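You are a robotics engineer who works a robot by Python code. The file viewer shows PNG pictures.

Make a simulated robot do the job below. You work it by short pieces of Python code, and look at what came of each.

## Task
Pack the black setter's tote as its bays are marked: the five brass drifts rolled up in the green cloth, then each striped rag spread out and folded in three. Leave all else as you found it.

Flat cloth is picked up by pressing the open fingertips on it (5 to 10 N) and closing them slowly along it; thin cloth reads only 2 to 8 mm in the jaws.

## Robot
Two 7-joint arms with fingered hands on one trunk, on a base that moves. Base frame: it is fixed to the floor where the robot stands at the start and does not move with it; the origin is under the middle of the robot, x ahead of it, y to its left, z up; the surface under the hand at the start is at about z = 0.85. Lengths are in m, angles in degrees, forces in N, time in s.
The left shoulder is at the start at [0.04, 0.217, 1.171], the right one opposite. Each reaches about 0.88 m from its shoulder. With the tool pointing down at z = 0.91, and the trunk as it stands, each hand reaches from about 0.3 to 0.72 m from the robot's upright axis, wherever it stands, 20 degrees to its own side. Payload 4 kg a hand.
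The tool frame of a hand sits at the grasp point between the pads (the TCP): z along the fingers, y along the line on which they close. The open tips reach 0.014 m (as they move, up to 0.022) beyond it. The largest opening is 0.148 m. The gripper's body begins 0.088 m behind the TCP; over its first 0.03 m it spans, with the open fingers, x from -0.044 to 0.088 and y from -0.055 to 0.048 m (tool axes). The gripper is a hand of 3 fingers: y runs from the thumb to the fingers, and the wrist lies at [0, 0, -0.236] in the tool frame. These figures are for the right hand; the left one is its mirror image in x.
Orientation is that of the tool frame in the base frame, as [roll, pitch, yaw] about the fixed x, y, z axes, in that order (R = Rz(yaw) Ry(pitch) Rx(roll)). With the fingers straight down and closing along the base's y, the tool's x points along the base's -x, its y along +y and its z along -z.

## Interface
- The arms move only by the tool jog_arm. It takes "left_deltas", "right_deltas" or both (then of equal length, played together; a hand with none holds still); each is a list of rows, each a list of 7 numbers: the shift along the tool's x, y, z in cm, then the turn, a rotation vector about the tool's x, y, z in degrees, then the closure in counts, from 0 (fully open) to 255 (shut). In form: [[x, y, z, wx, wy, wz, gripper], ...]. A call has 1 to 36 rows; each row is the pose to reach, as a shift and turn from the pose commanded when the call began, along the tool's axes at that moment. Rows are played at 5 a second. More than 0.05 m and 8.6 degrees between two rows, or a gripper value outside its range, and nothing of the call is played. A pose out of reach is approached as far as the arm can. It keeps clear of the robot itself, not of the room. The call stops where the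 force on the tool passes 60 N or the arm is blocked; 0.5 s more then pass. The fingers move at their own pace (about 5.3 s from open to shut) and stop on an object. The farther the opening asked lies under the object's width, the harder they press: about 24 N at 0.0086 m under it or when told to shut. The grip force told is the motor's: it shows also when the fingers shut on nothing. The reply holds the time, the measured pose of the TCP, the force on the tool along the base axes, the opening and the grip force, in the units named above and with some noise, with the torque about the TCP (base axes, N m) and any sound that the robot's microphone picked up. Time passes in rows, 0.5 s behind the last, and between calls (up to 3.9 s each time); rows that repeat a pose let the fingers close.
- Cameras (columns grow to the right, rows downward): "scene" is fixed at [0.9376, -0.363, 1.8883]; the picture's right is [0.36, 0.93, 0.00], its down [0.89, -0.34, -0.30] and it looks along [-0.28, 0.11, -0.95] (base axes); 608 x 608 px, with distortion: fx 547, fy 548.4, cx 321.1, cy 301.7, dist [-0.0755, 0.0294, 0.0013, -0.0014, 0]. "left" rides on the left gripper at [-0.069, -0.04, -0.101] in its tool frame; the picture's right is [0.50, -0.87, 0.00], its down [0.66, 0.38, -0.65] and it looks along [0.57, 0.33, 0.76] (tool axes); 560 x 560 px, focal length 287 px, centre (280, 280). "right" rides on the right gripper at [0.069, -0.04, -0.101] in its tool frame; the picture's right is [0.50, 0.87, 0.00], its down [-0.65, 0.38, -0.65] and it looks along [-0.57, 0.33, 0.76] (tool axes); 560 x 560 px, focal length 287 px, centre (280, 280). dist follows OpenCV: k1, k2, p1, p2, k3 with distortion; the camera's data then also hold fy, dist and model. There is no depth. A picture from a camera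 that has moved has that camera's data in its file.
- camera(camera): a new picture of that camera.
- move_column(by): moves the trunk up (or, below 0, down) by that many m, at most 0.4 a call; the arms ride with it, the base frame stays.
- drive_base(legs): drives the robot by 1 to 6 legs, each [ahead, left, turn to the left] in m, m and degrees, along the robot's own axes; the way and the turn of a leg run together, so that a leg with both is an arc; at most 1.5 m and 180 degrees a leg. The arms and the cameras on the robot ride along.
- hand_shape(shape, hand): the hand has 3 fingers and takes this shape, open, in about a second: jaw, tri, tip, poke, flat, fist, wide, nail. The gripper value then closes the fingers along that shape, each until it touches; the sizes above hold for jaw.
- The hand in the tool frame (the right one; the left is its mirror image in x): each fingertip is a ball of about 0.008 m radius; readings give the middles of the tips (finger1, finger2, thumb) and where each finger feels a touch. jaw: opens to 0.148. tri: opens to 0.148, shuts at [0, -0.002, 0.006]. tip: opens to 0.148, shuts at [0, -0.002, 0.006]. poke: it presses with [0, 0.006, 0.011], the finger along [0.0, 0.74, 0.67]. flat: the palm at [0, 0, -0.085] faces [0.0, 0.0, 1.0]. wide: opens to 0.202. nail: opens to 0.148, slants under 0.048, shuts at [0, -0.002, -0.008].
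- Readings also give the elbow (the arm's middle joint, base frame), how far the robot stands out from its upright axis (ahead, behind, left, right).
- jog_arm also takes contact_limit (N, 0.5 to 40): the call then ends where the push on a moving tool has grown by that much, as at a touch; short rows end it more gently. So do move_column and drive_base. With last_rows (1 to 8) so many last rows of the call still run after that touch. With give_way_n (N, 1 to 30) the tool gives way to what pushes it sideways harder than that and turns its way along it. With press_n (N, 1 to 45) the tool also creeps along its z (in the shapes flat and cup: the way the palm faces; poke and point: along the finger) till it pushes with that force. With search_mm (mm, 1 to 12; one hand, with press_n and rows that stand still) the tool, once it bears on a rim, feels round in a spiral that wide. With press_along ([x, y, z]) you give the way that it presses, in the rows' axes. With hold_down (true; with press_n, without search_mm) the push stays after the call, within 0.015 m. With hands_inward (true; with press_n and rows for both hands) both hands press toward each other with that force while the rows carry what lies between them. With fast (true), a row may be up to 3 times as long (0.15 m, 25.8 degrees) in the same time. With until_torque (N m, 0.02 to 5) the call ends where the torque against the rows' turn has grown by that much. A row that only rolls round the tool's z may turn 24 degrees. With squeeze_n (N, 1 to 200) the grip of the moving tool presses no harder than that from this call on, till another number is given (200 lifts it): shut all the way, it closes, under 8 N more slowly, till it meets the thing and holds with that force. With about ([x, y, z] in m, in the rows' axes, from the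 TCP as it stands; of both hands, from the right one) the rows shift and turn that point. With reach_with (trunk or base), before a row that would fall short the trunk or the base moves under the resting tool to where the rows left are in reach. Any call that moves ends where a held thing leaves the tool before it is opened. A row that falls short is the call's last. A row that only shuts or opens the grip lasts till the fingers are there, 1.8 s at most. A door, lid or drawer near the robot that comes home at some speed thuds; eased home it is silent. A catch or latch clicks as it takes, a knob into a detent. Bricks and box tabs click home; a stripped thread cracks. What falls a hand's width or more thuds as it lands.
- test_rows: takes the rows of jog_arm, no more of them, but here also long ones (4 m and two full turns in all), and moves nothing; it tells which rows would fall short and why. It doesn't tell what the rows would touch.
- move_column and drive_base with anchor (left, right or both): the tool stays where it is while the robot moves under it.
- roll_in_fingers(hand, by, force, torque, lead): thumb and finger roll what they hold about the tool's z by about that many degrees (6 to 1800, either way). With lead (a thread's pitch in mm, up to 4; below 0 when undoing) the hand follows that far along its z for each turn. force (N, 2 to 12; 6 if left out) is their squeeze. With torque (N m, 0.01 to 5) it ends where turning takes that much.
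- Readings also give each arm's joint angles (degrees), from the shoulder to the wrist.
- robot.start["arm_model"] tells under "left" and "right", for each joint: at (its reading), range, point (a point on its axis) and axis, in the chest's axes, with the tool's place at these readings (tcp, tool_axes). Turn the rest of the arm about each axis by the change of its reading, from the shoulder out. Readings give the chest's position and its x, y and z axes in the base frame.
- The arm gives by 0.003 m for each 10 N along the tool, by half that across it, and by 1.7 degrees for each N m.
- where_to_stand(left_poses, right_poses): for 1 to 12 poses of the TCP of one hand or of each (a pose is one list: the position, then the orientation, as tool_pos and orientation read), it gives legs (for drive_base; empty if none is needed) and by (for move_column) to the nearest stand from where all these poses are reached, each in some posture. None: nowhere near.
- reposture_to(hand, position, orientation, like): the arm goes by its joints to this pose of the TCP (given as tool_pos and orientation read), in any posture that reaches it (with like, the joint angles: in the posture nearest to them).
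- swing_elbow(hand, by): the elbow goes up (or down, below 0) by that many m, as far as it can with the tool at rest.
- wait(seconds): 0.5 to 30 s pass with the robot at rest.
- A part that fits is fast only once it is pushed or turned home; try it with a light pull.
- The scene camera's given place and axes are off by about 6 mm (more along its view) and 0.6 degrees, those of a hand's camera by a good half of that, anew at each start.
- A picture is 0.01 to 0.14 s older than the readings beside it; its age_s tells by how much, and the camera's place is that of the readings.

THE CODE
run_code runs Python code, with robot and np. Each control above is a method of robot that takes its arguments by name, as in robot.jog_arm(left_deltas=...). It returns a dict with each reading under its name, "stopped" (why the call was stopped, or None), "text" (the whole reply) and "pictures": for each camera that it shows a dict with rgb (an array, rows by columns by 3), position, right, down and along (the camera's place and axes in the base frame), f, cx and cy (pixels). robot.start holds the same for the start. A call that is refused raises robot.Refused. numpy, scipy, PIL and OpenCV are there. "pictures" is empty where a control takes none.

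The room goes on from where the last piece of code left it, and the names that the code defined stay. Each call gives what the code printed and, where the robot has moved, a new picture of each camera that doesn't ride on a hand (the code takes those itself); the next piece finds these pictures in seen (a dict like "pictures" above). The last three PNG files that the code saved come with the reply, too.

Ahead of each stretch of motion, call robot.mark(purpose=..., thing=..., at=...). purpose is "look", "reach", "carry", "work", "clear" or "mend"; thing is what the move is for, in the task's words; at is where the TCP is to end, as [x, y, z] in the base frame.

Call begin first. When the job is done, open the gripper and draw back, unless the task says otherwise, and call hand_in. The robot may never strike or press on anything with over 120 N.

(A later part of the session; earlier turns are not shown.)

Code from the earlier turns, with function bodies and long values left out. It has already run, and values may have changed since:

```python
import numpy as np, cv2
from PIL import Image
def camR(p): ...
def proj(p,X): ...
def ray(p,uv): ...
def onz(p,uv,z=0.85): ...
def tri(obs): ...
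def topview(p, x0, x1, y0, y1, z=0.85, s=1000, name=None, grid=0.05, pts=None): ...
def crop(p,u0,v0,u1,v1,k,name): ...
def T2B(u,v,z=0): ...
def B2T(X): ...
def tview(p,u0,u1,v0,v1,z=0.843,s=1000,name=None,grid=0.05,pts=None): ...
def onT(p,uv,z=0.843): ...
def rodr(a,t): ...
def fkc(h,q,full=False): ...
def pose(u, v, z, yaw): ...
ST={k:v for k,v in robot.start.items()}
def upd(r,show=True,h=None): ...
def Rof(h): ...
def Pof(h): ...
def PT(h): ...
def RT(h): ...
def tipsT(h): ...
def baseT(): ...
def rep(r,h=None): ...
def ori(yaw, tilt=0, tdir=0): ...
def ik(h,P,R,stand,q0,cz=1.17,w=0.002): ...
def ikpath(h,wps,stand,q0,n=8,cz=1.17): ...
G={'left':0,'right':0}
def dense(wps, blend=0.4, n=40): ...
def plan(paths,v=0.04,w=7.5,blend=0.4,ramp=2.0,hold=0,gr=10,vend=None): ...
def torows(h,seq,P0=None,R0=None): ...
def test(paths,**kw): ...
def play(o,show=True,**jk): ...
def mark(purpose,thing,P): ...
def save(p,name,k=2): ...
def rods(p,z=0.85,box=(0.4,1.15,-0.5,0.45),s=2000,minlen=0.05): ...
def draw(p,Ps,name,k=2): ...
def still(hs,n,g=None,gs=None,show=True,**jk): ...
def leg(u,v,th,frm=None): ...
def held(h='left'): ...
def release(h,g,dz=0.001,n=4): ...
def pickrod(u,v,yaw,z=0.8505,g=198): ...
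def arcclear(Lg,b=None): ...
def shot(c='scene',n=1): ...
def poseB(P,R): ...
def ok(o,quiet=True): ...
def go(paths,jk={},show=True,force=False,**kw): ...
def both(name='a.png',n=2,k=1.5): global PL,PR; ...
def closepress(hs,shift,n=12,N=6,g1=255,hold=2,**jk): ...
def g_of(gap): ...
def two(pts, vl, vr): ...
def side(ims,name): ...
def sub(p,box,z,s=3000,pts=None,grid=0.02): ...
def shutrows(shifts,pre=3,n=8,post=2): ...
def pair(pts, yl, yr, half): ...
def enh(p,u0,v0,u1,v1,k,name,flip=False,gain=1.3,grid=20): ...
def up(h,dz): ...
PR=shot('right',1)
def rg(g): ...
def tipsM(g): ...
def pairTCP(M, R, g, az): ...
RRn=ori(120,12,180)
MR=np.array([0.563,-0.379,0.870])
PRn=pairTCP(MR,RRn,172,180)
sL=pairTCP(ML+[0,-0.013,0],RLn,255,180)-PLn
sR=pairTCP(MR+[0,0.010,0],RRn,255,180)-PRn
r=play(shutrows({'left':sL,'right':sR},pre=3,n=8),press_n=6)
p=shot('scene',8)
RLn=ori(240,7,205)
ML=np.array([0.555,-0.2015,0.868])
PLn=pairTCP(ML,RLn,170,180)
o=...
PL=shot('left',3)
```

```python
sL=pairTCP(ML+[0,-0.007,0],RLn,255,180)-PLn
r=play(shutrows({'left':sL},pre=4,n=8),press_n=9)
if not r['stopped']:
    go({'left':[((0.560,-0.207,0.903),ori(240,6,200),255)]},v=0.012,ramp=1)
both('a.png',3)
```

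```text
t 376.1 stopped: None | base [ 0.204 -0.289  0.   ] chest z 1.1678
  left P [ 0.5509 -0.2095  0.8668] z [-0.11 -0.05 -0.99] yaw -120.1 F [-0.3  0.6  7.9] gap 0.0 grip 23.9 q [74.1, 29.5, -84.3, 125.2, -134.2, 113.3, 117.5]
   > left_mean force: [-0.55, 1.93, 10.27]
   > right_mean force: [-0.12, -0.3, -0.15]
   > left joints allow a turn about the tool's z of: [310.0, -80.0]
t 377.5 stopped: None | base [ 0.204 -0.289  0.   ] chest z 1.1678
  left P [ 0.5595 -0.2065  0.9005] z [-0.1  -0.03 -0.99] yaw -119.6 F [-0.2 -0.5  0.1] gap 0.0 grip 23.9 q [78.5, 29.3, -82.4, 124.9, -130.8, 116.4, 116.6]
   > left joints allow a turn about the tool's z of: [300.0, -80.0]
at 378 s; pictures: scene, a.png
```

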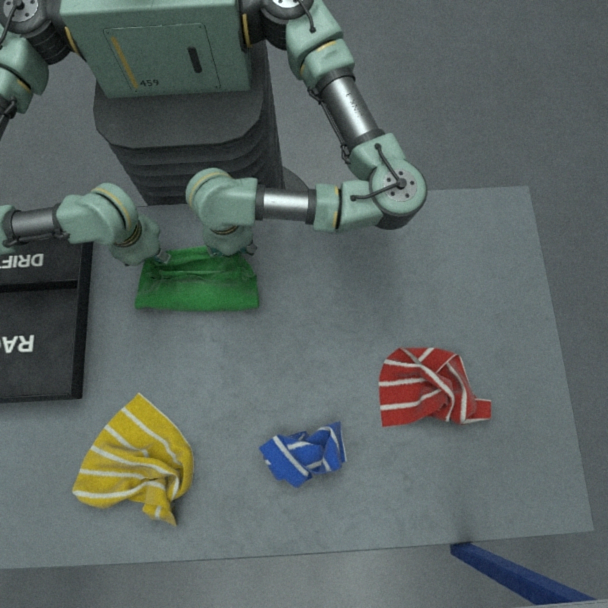

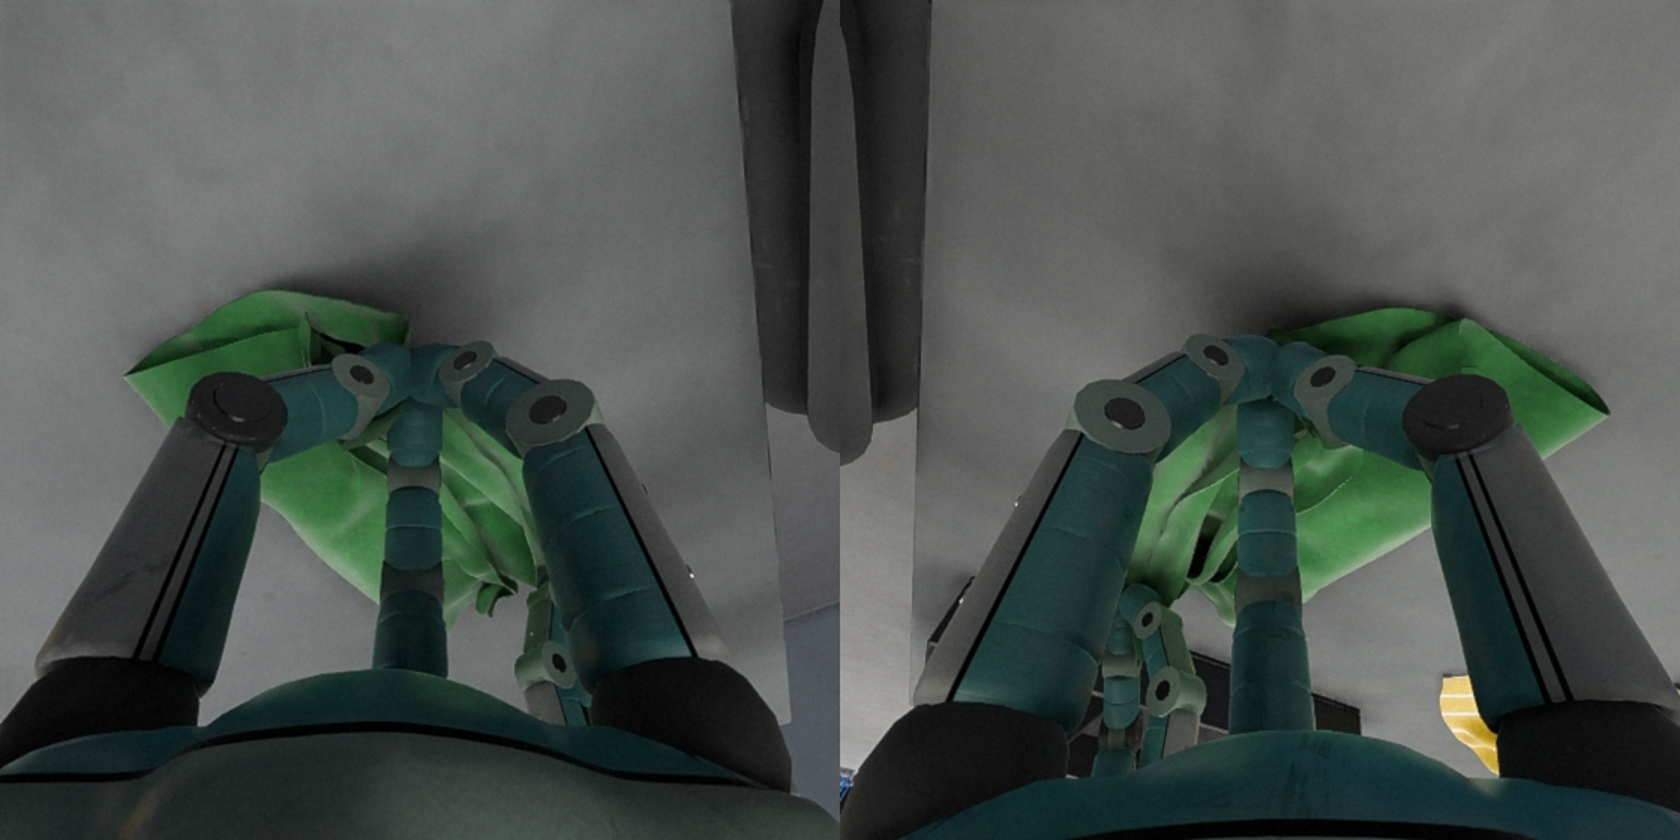

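```python
mark('work','green cloth',(0.72,-0.287,0.875))
go({'left':[((0.585,-0.207,0.922),ori(242,2,230),255),((0.63,-0.207,0.925),ori(244,5,-25),255),((0.675,-0.207,0.910),ori(246,10,-12),255)],
    'right':[((0.585,-0.367,0.922),ori(118,2,130),255),((0.625,-0.367,0.925),ori(116,5,25),255),((0.668,-0.367,0.910),ori(114,10,12),255)]},v=0.012,ramp=1.5)
both('a.png',3)
p=shot('scene',8)
side([sub(p,(0.55,0.79,-0.44,-0.13),0.865,s=3000),sub(PL,(0.55,0.79,-0.29,-0.13),0.86,s=3000),sub(PR,(0.55,0.79,-0.44,-0.28),0.86,s=3000)],'b.png')
```

```text
t 380.3 stopped: None | base [ 0.204 -0.289  0.   ] chest z 1.1678
  left P [ 0.675  -0.2068  0.9101] z [ 0.17 -0.03 -0.98] yaw -114.0 F [-0.9 -0.1  0.1] gap 0.0 grip 24.1 q [82.6, 28.6, -84.9, 114.1, -141.5, 111.2, 114.5]
  right P [ 0.6678 -0.3676  0.91  ] z [ 0.17  0.04 -0.98] yaw 113.8 F [-0.9 -0.4  0. ] gap 0.0 grip 24.1 q [83.1, 28.1, -85.7, 115.1, -140.7, 110.4, 116.4]
   > left joints allow a turn about the tool's z of: [310.0, -70.0]
   > right joints allow a turn about the tool's z of: [70.0, -310.0]
at 386 s; pictures: scene, a.png, b.png
```

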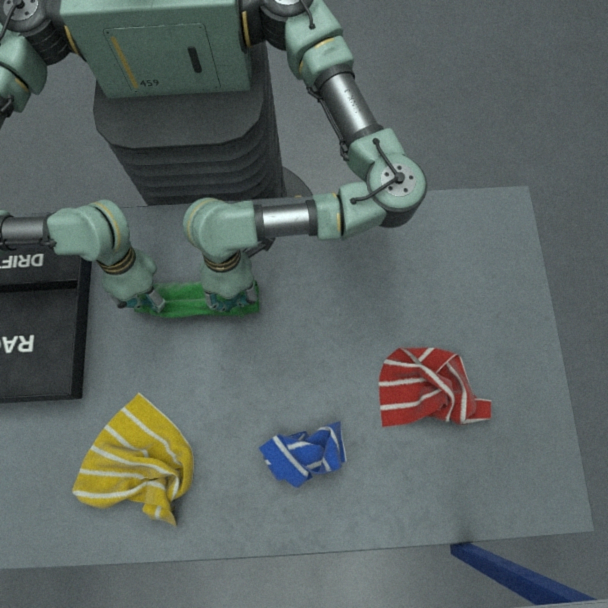

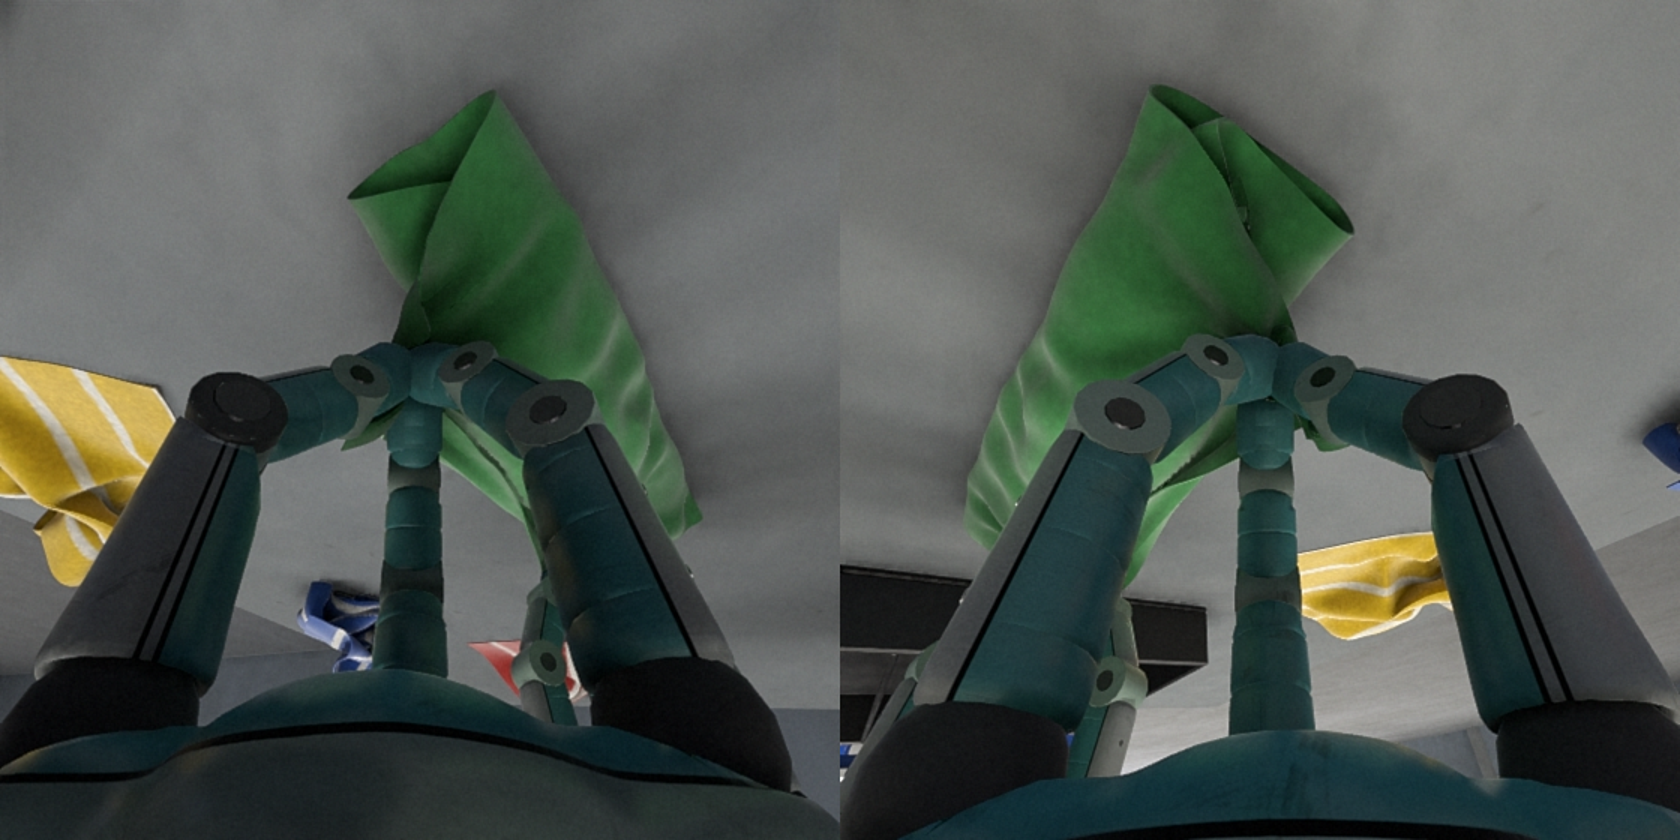

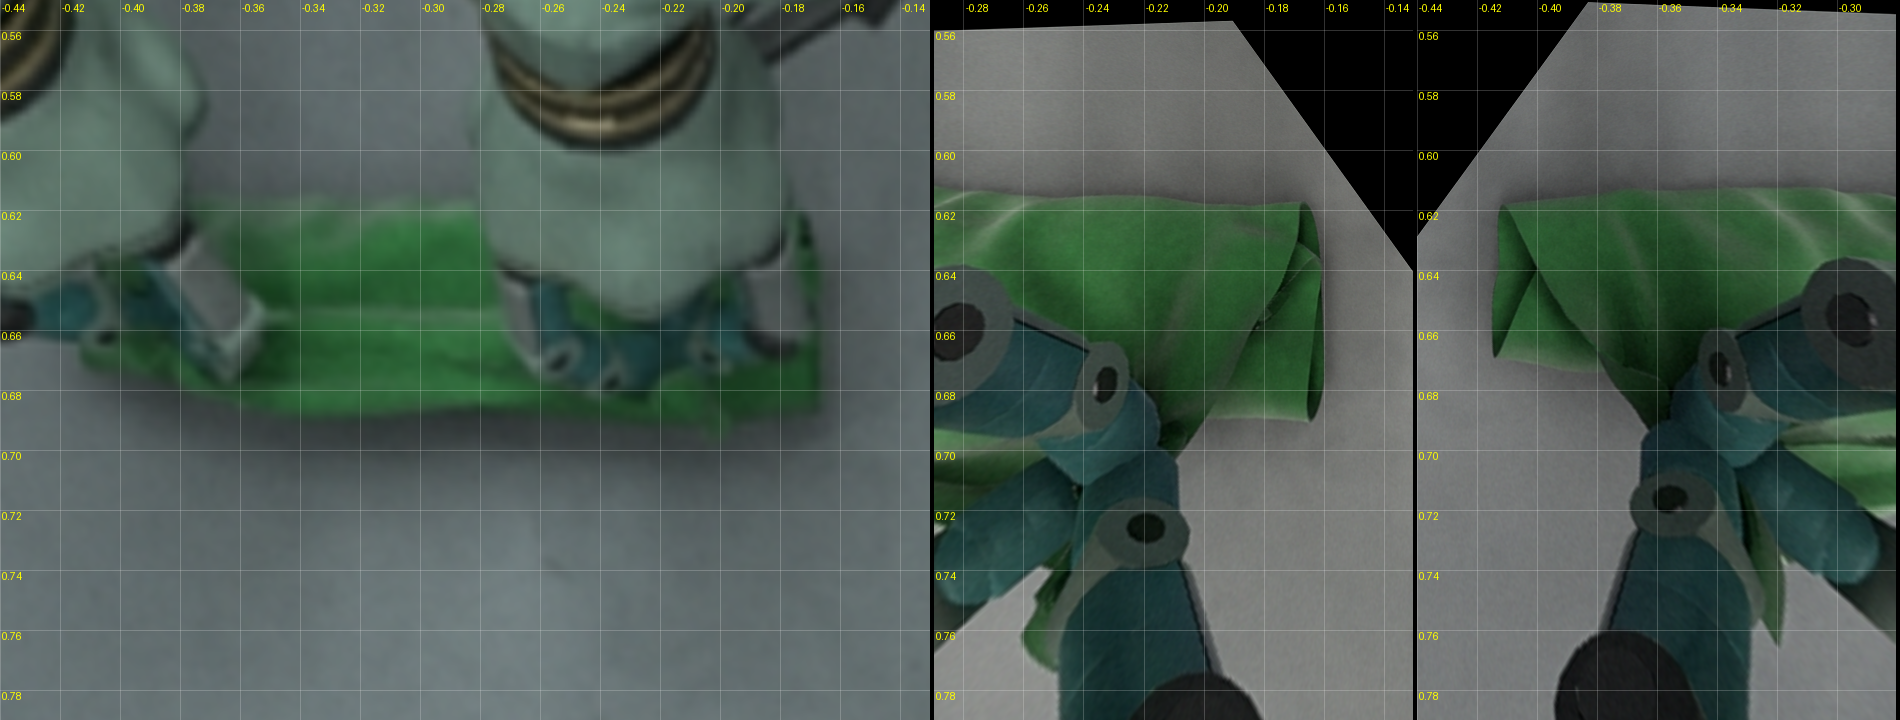

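```python
paths={'left':[((0.715,-0.212,0.897),ori(248,14,-35),255),((0.738,-0.218,0.884),ori(250,16,-45),255),((0.748,-0.220,0.873),ori(250,16,-45),255)],
    'right':[((0.705,-0.361,0.897),ori(112,14,35),255),((0.727,-0.354,0.884),ori(110,16,45),255),((0.737,-0.352,0.873),ori(110,16,45),255)]}
go(paths,v=0.011,ramp=1.5)
both('a.png',3)
p=shot('scene',8)
side([sub(p,(0.58,0.82,-0.44,-0.13),0.86,s=3000),sub(PL,(0.58,0.82,-0.29,-0.13),0.86,s=3000),sub(PR,(0.58,0.82,-0.44,-0.28),0.86,s=3000)],'b.png')
```

```text
t 392.3 stopped: None | base [ 0.204 -0.289  0.   ] chest z 1.1678
  left P [ 0.7484 -0.2197  0.8733] z [ 0.2  -0.19 -0.96] yaw -110.8 F [-2.  -0.6  0.7] gap 0.0 grip 24.2 q [74.0, 28.1, -78.4, 98.5, -139.6, 97.2, 109.0]
  right P [ 0.737  -0.351   0.8733] z [ 0.2   0.2  -0.96] yaw 110.9 F [-1.6 -1.1  1.3] gap 0.0 grip 24.1 q [74.4, 27.7, -79.5, 100.6, -139.5, 96.7, 111.5]
   > left joints allow a turn about the tool's z of: [300.0, -80.0]
   > right joints allow a turn about the tool's z of: [80.0, -300.0]
at 392 s; pictures: scene, a.png, b.png
```

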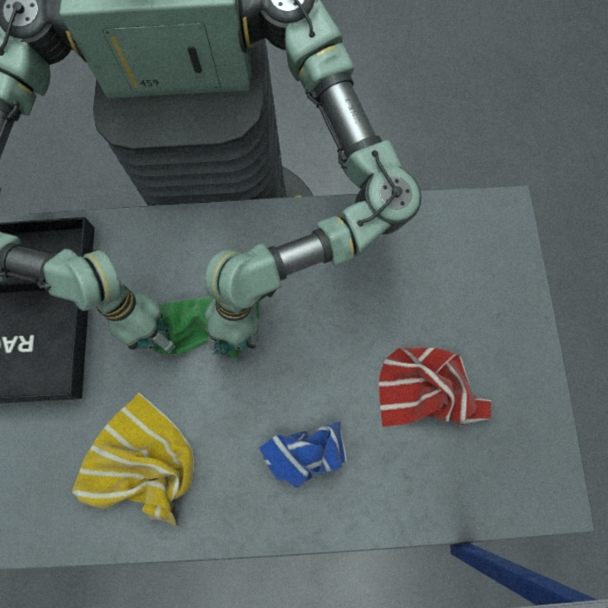

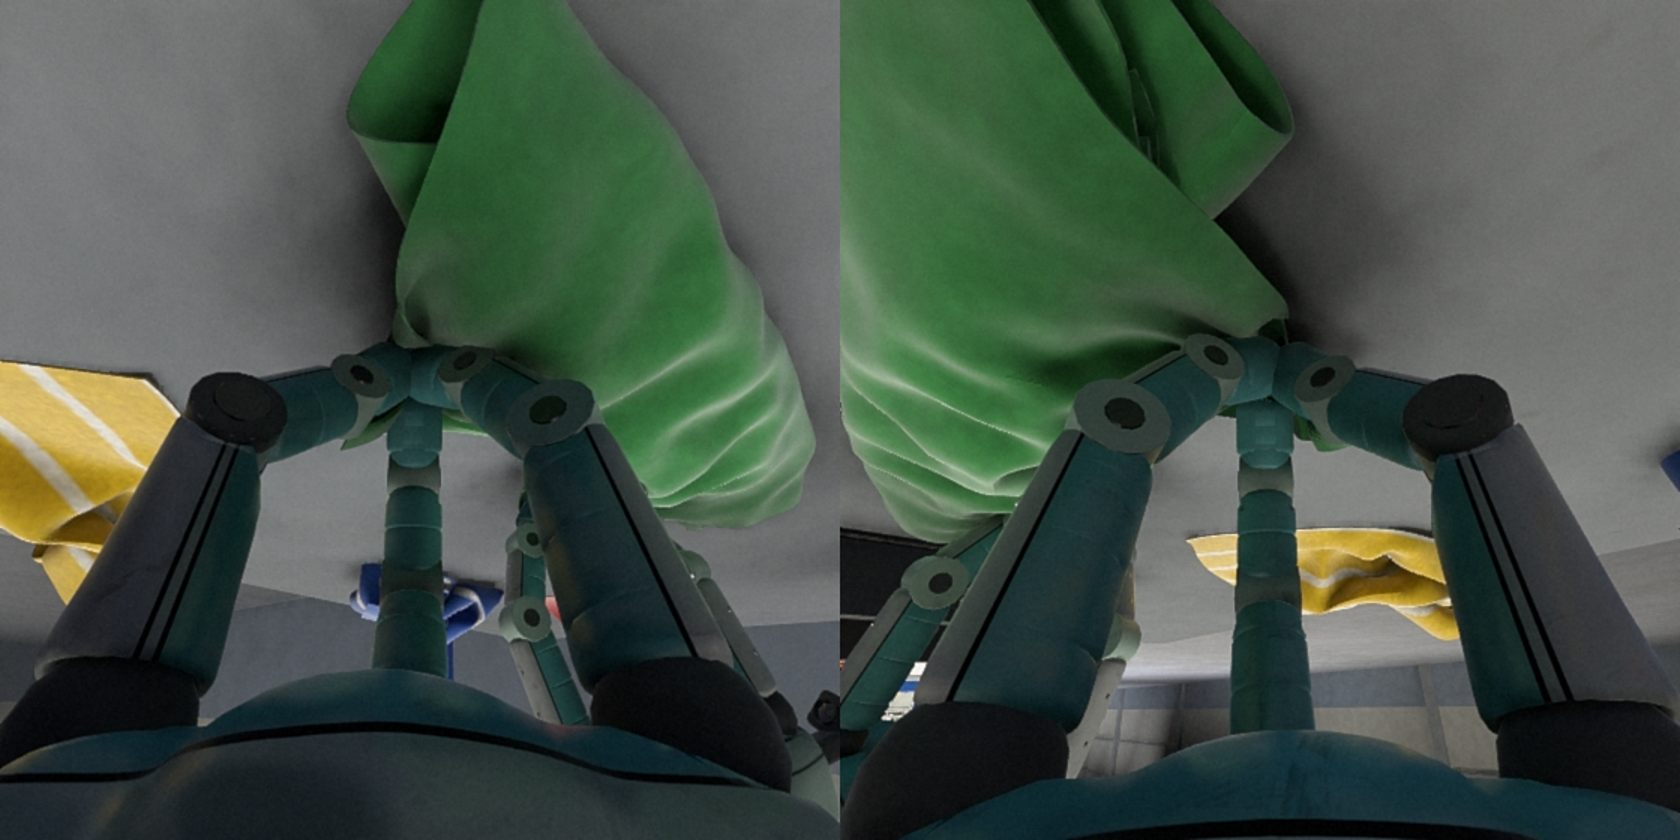

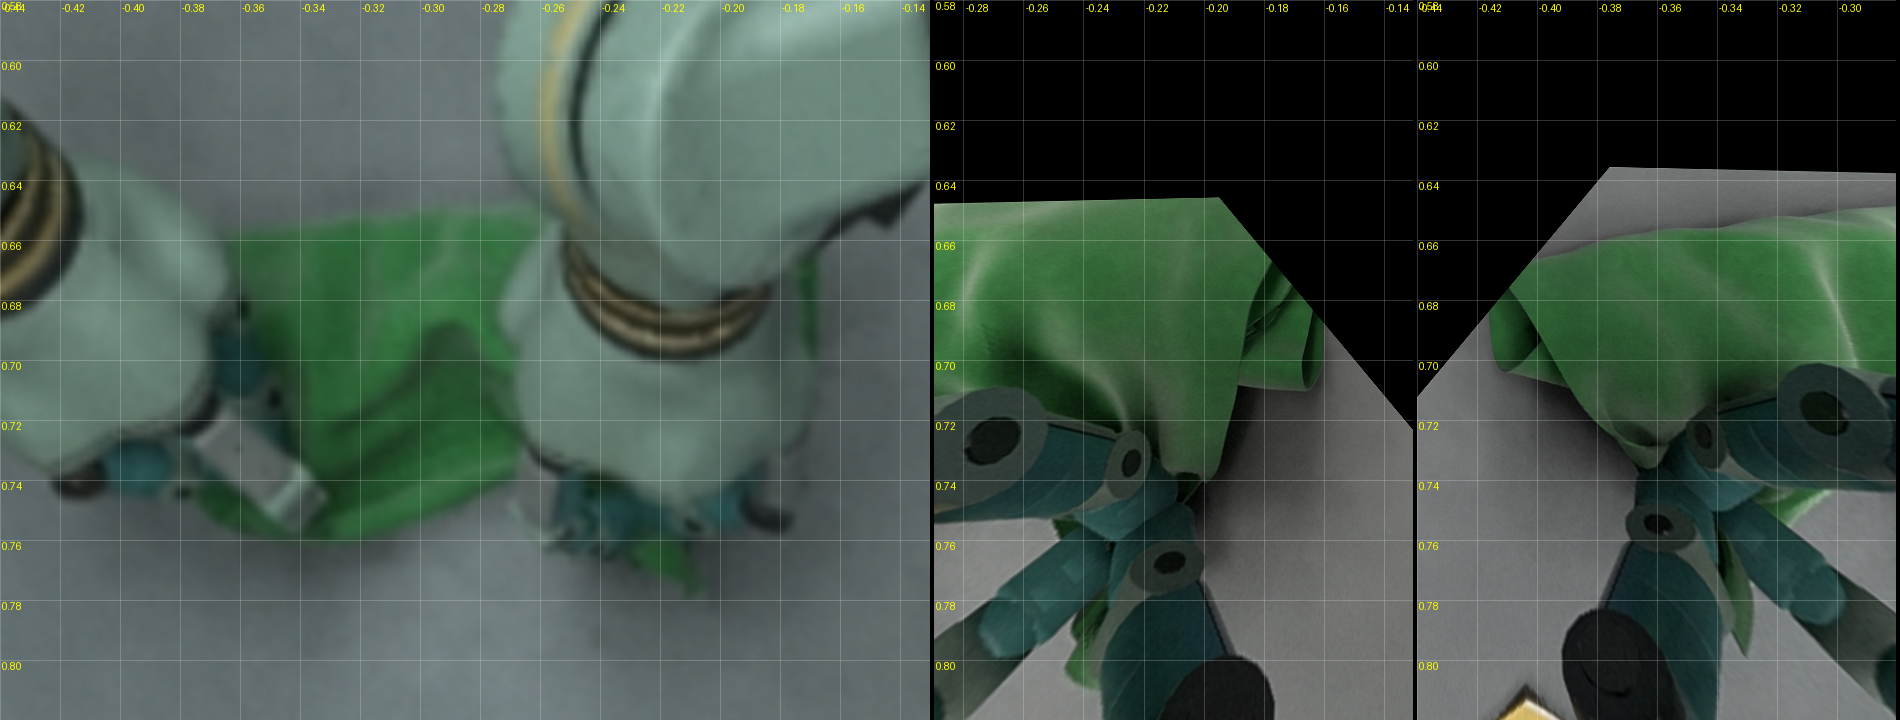

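```python
mark('clear','green cloth',(0.75,-0.287,0.90))
o={}
for h,s in (('left',1),('right',-1)):
    P=PT(h);R=RT(h)
    o[h]=[(P+[0.002,0,0.0],R,235),(P+[0.005,0,0.001],R,215),(P+[0.009,0,0.002],R,208),(P+[0.013,0,0.003],R,208),(P+[0.016,0,0.007],R,208),(P+[0.018,0,0.014],R,208)]
play(o,show=False)
RLg=ori(270);RRg=ori(90)
mark('reach','rolled green cloth',(0.68,-0.287,0.93))
go({'left':[((0.755,-0.205,0.92),ori(255,10,-45),190),((0.680,-0.150,0.935),RLg,100)],
    'right':[((0.745,-0.368,0.92),ori(105,10,45),190),((0.685,-0.425,0.935),RRg,130)]},v=0.025,ramp=1.5,hold=2)
both('a.png',3)
p=shot('scene',8)
side([sub(p,(0.58,0.82,-0.44,-0.13),0.86,s=3000),sub(PL,(0.58,0.82,-0.29,-0.13),0.86,s=3000),sub(PR,(0.58,0.82,-0.44,-0.28),0.86,s=3000)],'b.png')
```

```text
t 397.3 stopped: None | base [ 0.204 -0.289  0.   ] chest z 1.1678
  left P [ 0.68   -0.1506  0.9343] z [-0.   -0.01 -1.  ] yaw -90.0 F [-0.5 -0.5  0.1] gap 0.089 grip 0.1 q [84.0, 33.7, -80.6, 106.6, -133.8, 119.4, 121.9]
  right P [ 0.6847 -0.4252  0.9354] z [ 0. -0. -1.] yaw 90.3 F [ 0.2 -0.6  0. ] gap 0.0712 grip 0.0 q [85.2, 32.6, -82.1, 104.9, -132.8, 118.4, 121.3]
   > left_mean force: [-0.35, -0.34, 0.21]
   > right_mean force: [-0.07, -0.55, 0.03]
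   > left joints allow a turn about the tool's z of: [310.0, -70.0]
   > right joints allow a turn about the tool's z of: [70.0, -300.0]
at 397 s; pictures: scene, a.png, b.png
```

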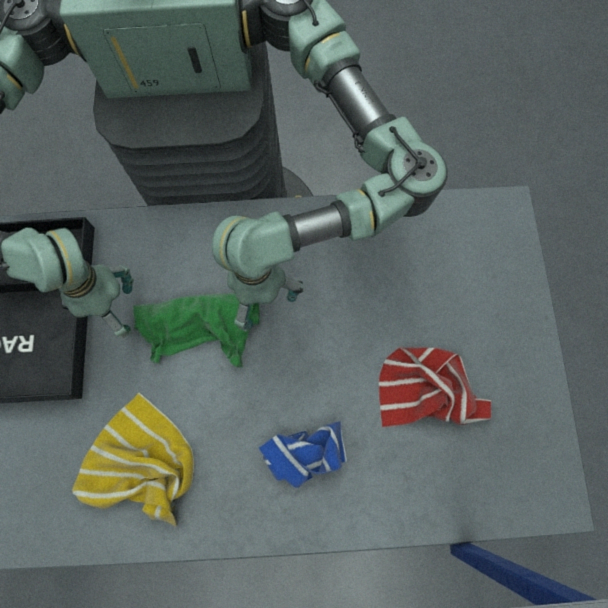

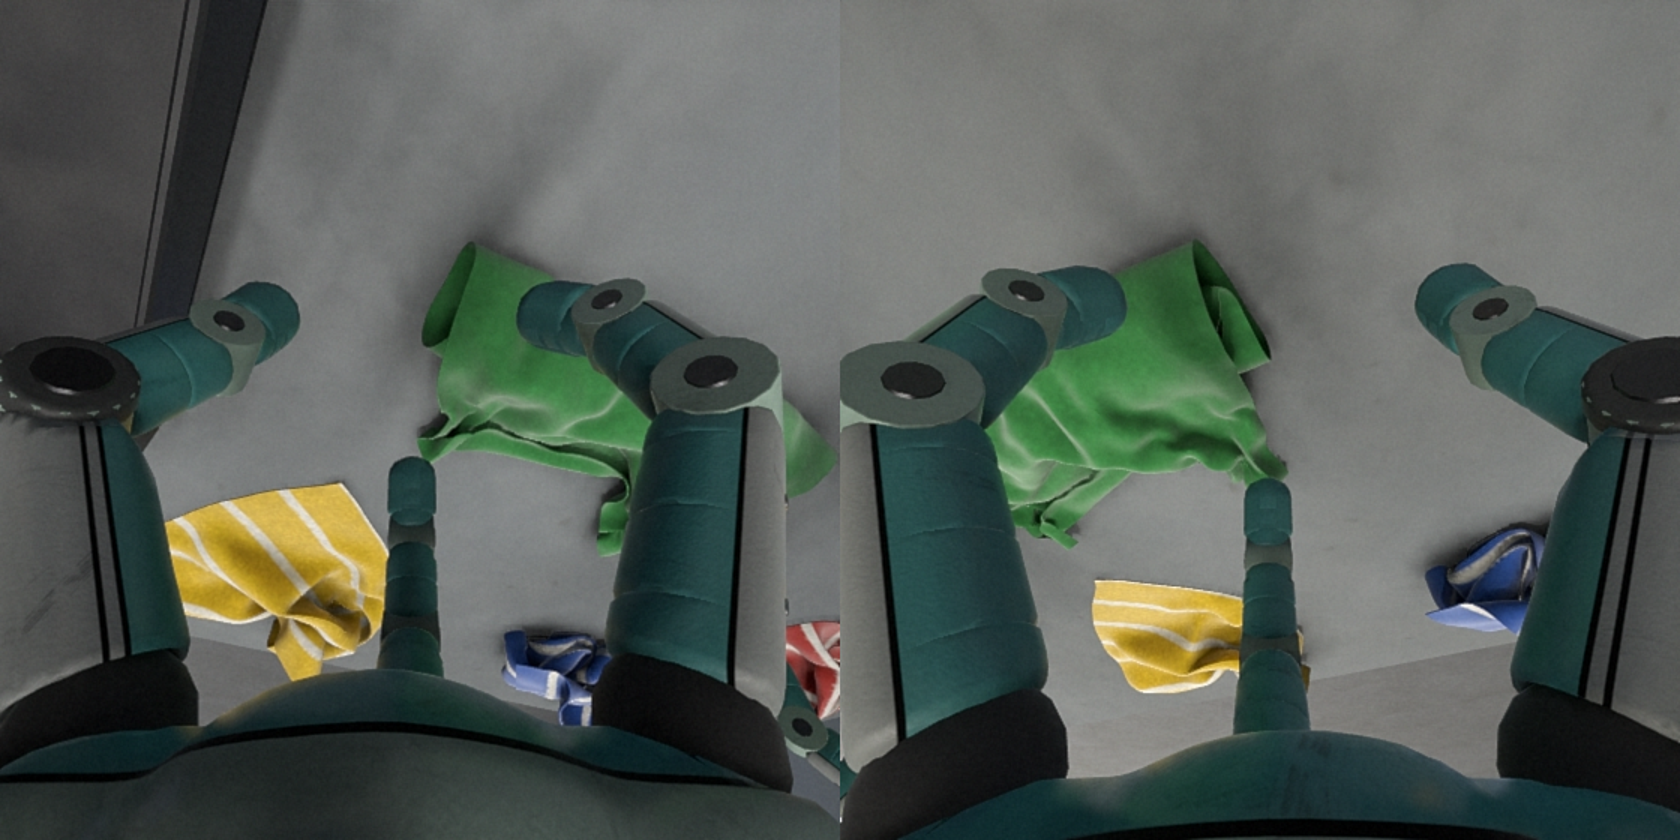

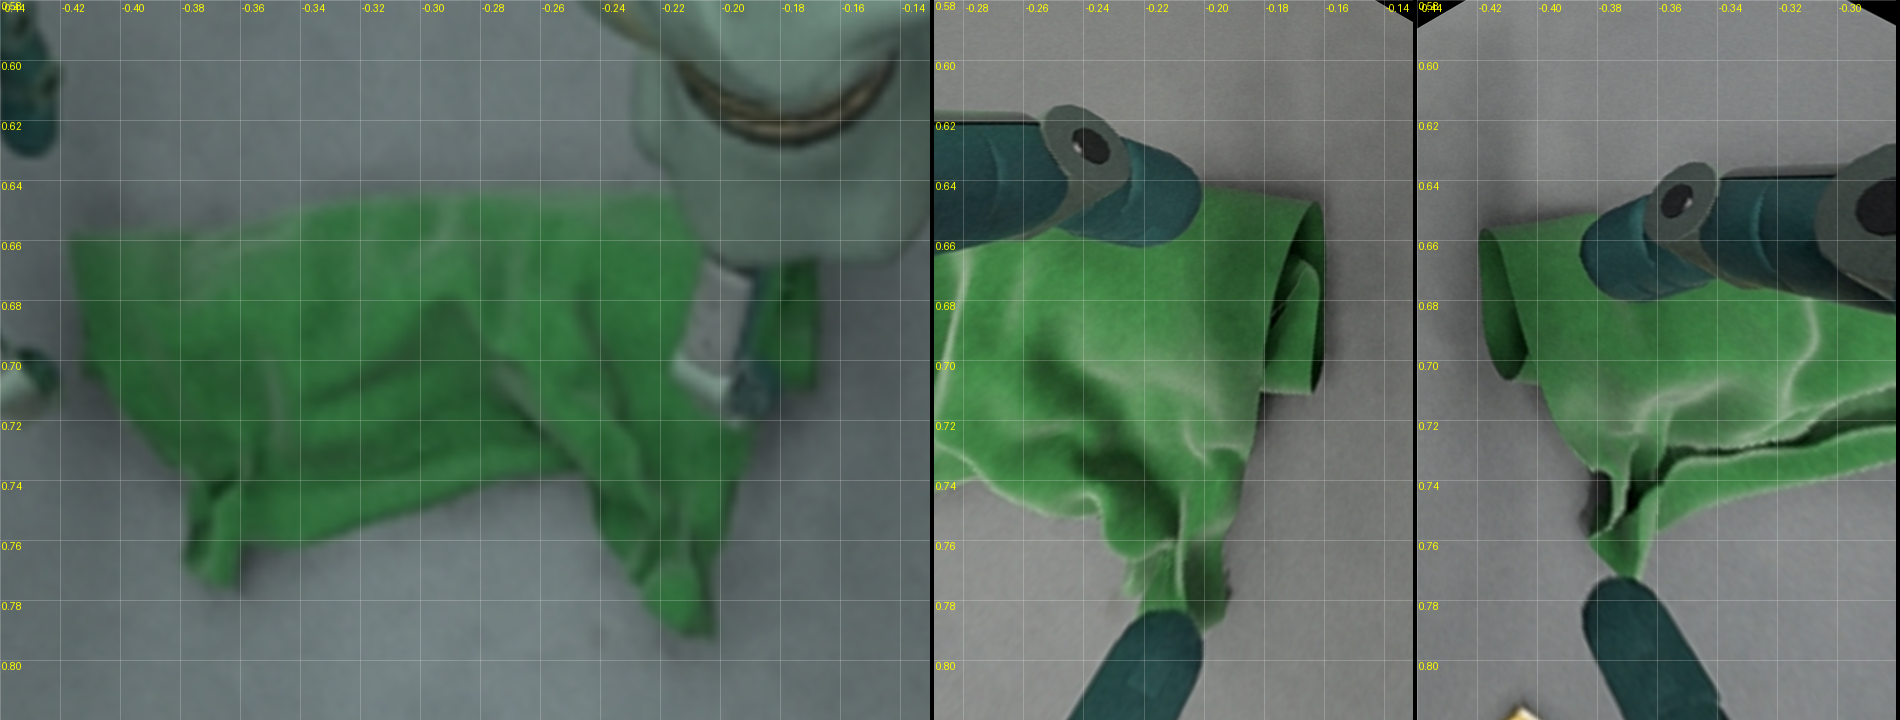

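```python
gl,gr_=94,120
ML=np.array([0.675,-0.168,0.8595]);MR=np.array([0.677,-0.409,0.8595])
PLn=pairTCP(ML,RLg,gl,90);PRn=pairTCP(MR,RRg,gr_,270);print(PLn,PRn)
mark('reach','rolled green cloth',(0.676,-0.284,0.864))
r=go({'left':[(PLn+[0,0,0.025],RLg,gl),(PLn,RLg,gl)],'right':[(PRn+[0,0,0.025],RRg,gr_),(PRn,RRg,gr_)]},v=[0.02,0.008],ramp=1.5,jk=dict(contact_limit=8))
print(tipsT('left'),tipsT('right'))
both('a.png',3)
side([sub(PL,(0.58,0.82,-0.29,-0.11),0.858,s=3000),sub(PR,(0.58,0.82,-0.48,-0.28),0.858,s=3000)],'b.png')
```

```text
[ 0.675      -0.14063922  0.8655    ] [ 0.677      -0.43258824  0.8655    ]
t 400.9 stopped: None | base [ 0.204 -0.289  0.   ] chest z 1.1678
  left P [ 0.6755 -0.14    0.8659] z [-0.  0. -1.] yaw -90.0 F [-0.2 -0.6  0.3] gap 0.0922 grip 0.0 q [76.3, 35.1, -82.6, 106.7, -138.4, 113.3, 123.7]
  right P [ 0.6773 -0.4326  0.8658] z [-0. -0. -1.] yaw 89.8 F [-0.1 -0.3  0.4] gap 0.0768 grip 0.0 q [77.1, 33.9, -83.7, 105.7, -137.4, 112.3, 124.3]
   > left joints allow a turn about the tool's z of: [310.0, -70.0]
   > right joints allow a turn about the tool's z of: [70.0, -310.0]
[[ 0.62903811 -0.16677503  0.8592344 ]
 [ 0.72213832 -0.16717538  0.85927121]
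 [ 0.67573968 -0.08607655  0.86009374]] [[ 0.63799369 -0.40992251  0.85972934]
 [ 0.71759815 -0.40919881  0.86048866]
 [ 0.67715501 -0.47845935  0.85987995]]
at 401 s; pictures: scene, a.png, b.png
```

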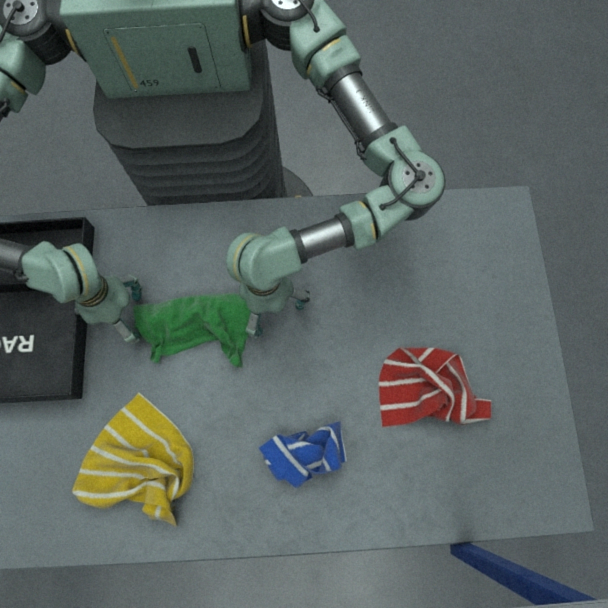

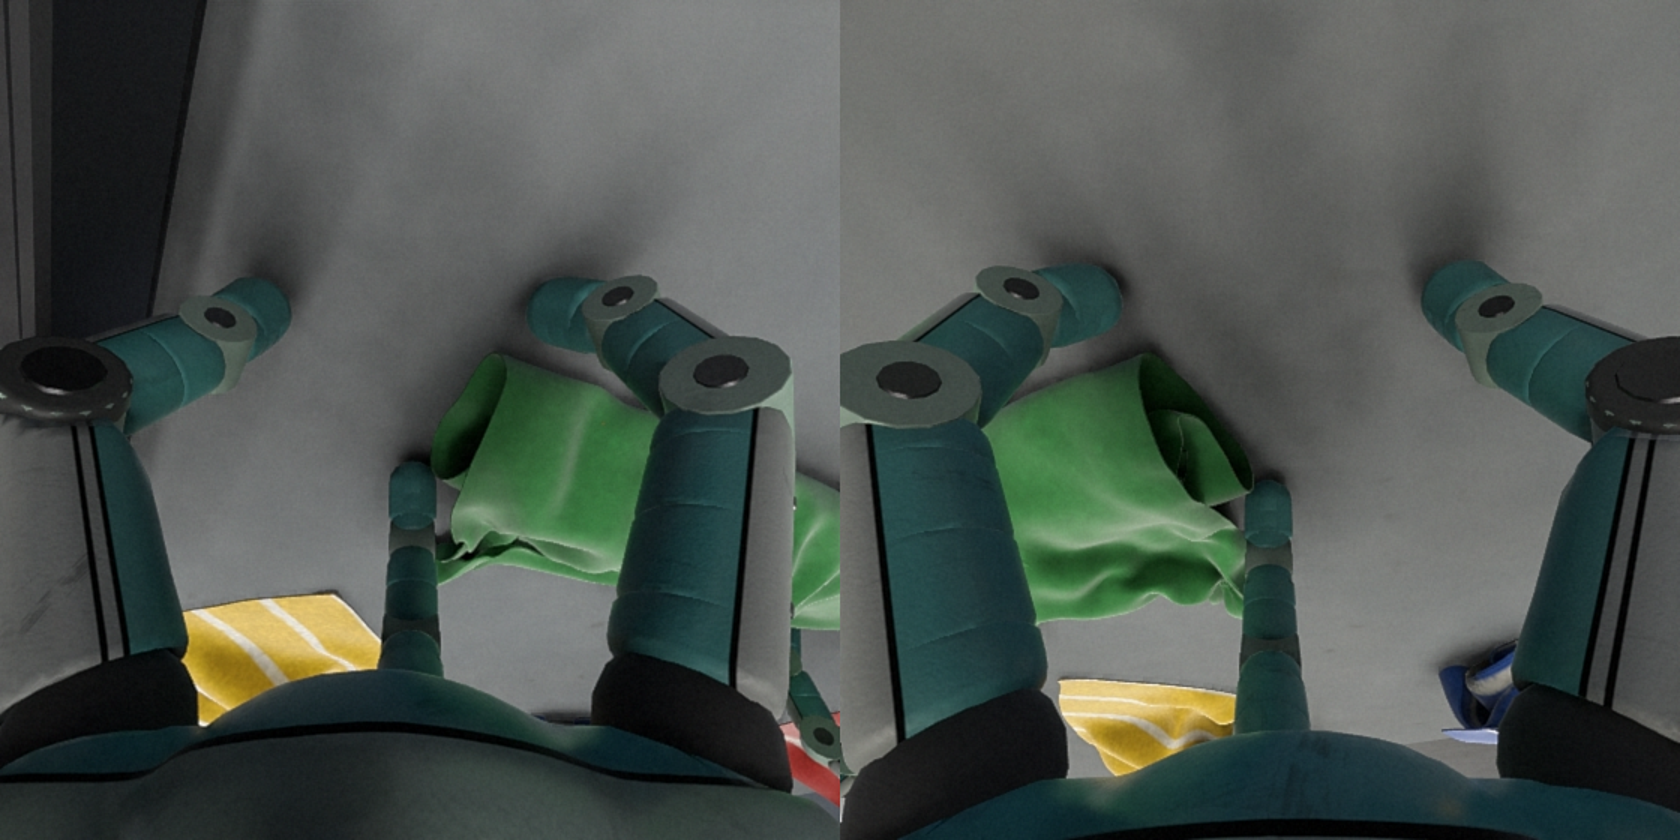

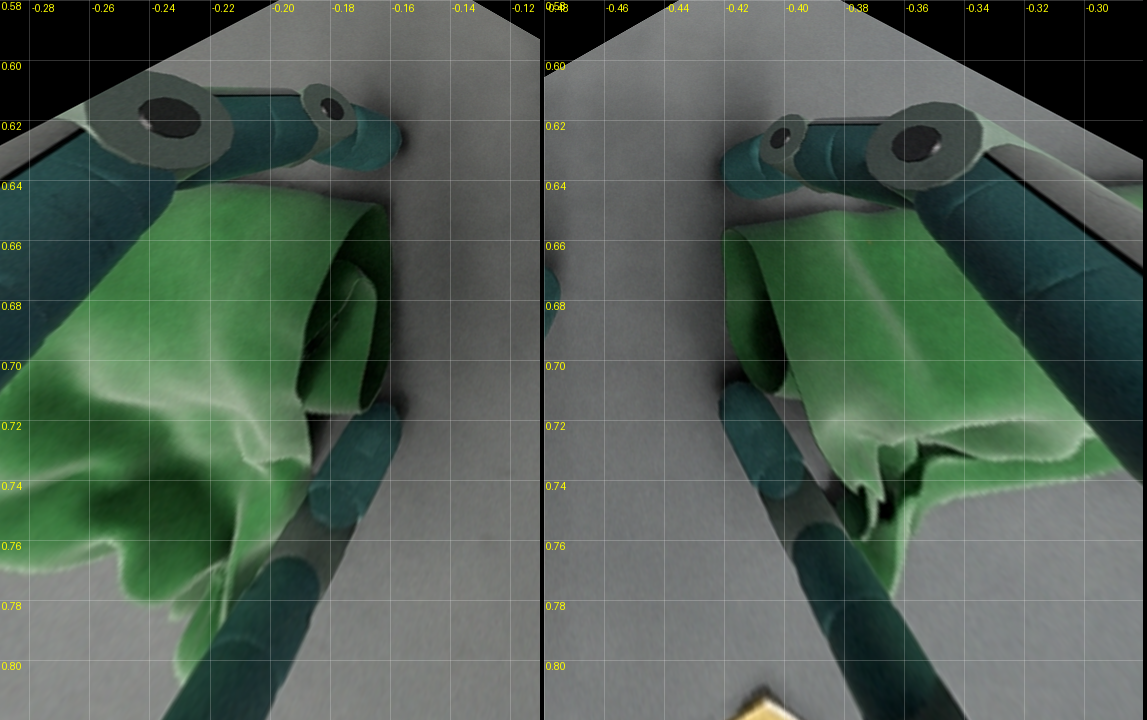

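```python
o={}
for h,dv in (('left',-0.030),('right',0.039)):
    P=PT(h);R=RT(h)
    o[h]=[(P+[0,0,-0.001],R,G[h])]+[(P+[0.0005*f,dv*f,-0.0012],R,G[h]) for f in (0.08,0.22,0.4,0.58,0.76,0.92,1,1)]
r=play(o,press_n=3)
print(tipsT('left'),tipsT('right'))
both('a.png',3)
side([sub(PL,(0.58,0.82,-0.29,-0.11),0.858,s=3000),sub(PR,(0.58,0.82,-0.48,-0.28),0.858,s=3000)],'b.png')
print([l for l in ST['text'].split('\n') if 'touch' in l])
```

```text
t 403.1 stopped: None | base [ 0.204 -0.289  0.   ] chest z 1.1678
  left P [ 0.6756 -0.1696  0.8656] z [ 0. -0. -1.] yaw -89.8 F [-0.4  0.8  3.8] gap 0.094 grip 0.0 q [76.2, 30.9, -82.7, 105.5, -139.3, 114.0, 126.4]
  right P [ 0.6776 -0.3934  0.8646] z [-0.  0. -1.] yaw 89.9 F [ 0.7 -1.5  3.5] gap 0.0774 grip 0.1 q [77.0, 28.2, -83.8, 103.4, -138.3, 113.1, 127.1]
   > left_touch: [-, [0.0495, 0.0282, 0.0151], -]
   > right_touch: [[0.0429, 0.0248, 0.0153], -, -]
   > left joints allow a turn about the tool's z of: [310.0, -60.0]
   > right joints allow a turn about the tool's z of: [60.0, -310.0]
[[ 0.62831064 -0.19663452  0.85888154]
 [ 0.72231019 -0.19660623  0.85931019]
 [ 0.67562606 -0.11566777  0.85960667]] [[ 0.63671    -0.37055477  0.8587112 ]
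 [ 0.71851098 -0.36899579  0.8575714 ]
 [ 0.67748993 -0.43922594  0.85852008]]
['left_touch: [-, [0.0495, 0.0282, 0.0151], -]', 'right_touch: [[0.0429, 0.0248, 0.0153], -, -]']
at 403 s; pictures: scene, a.png, b.png
```

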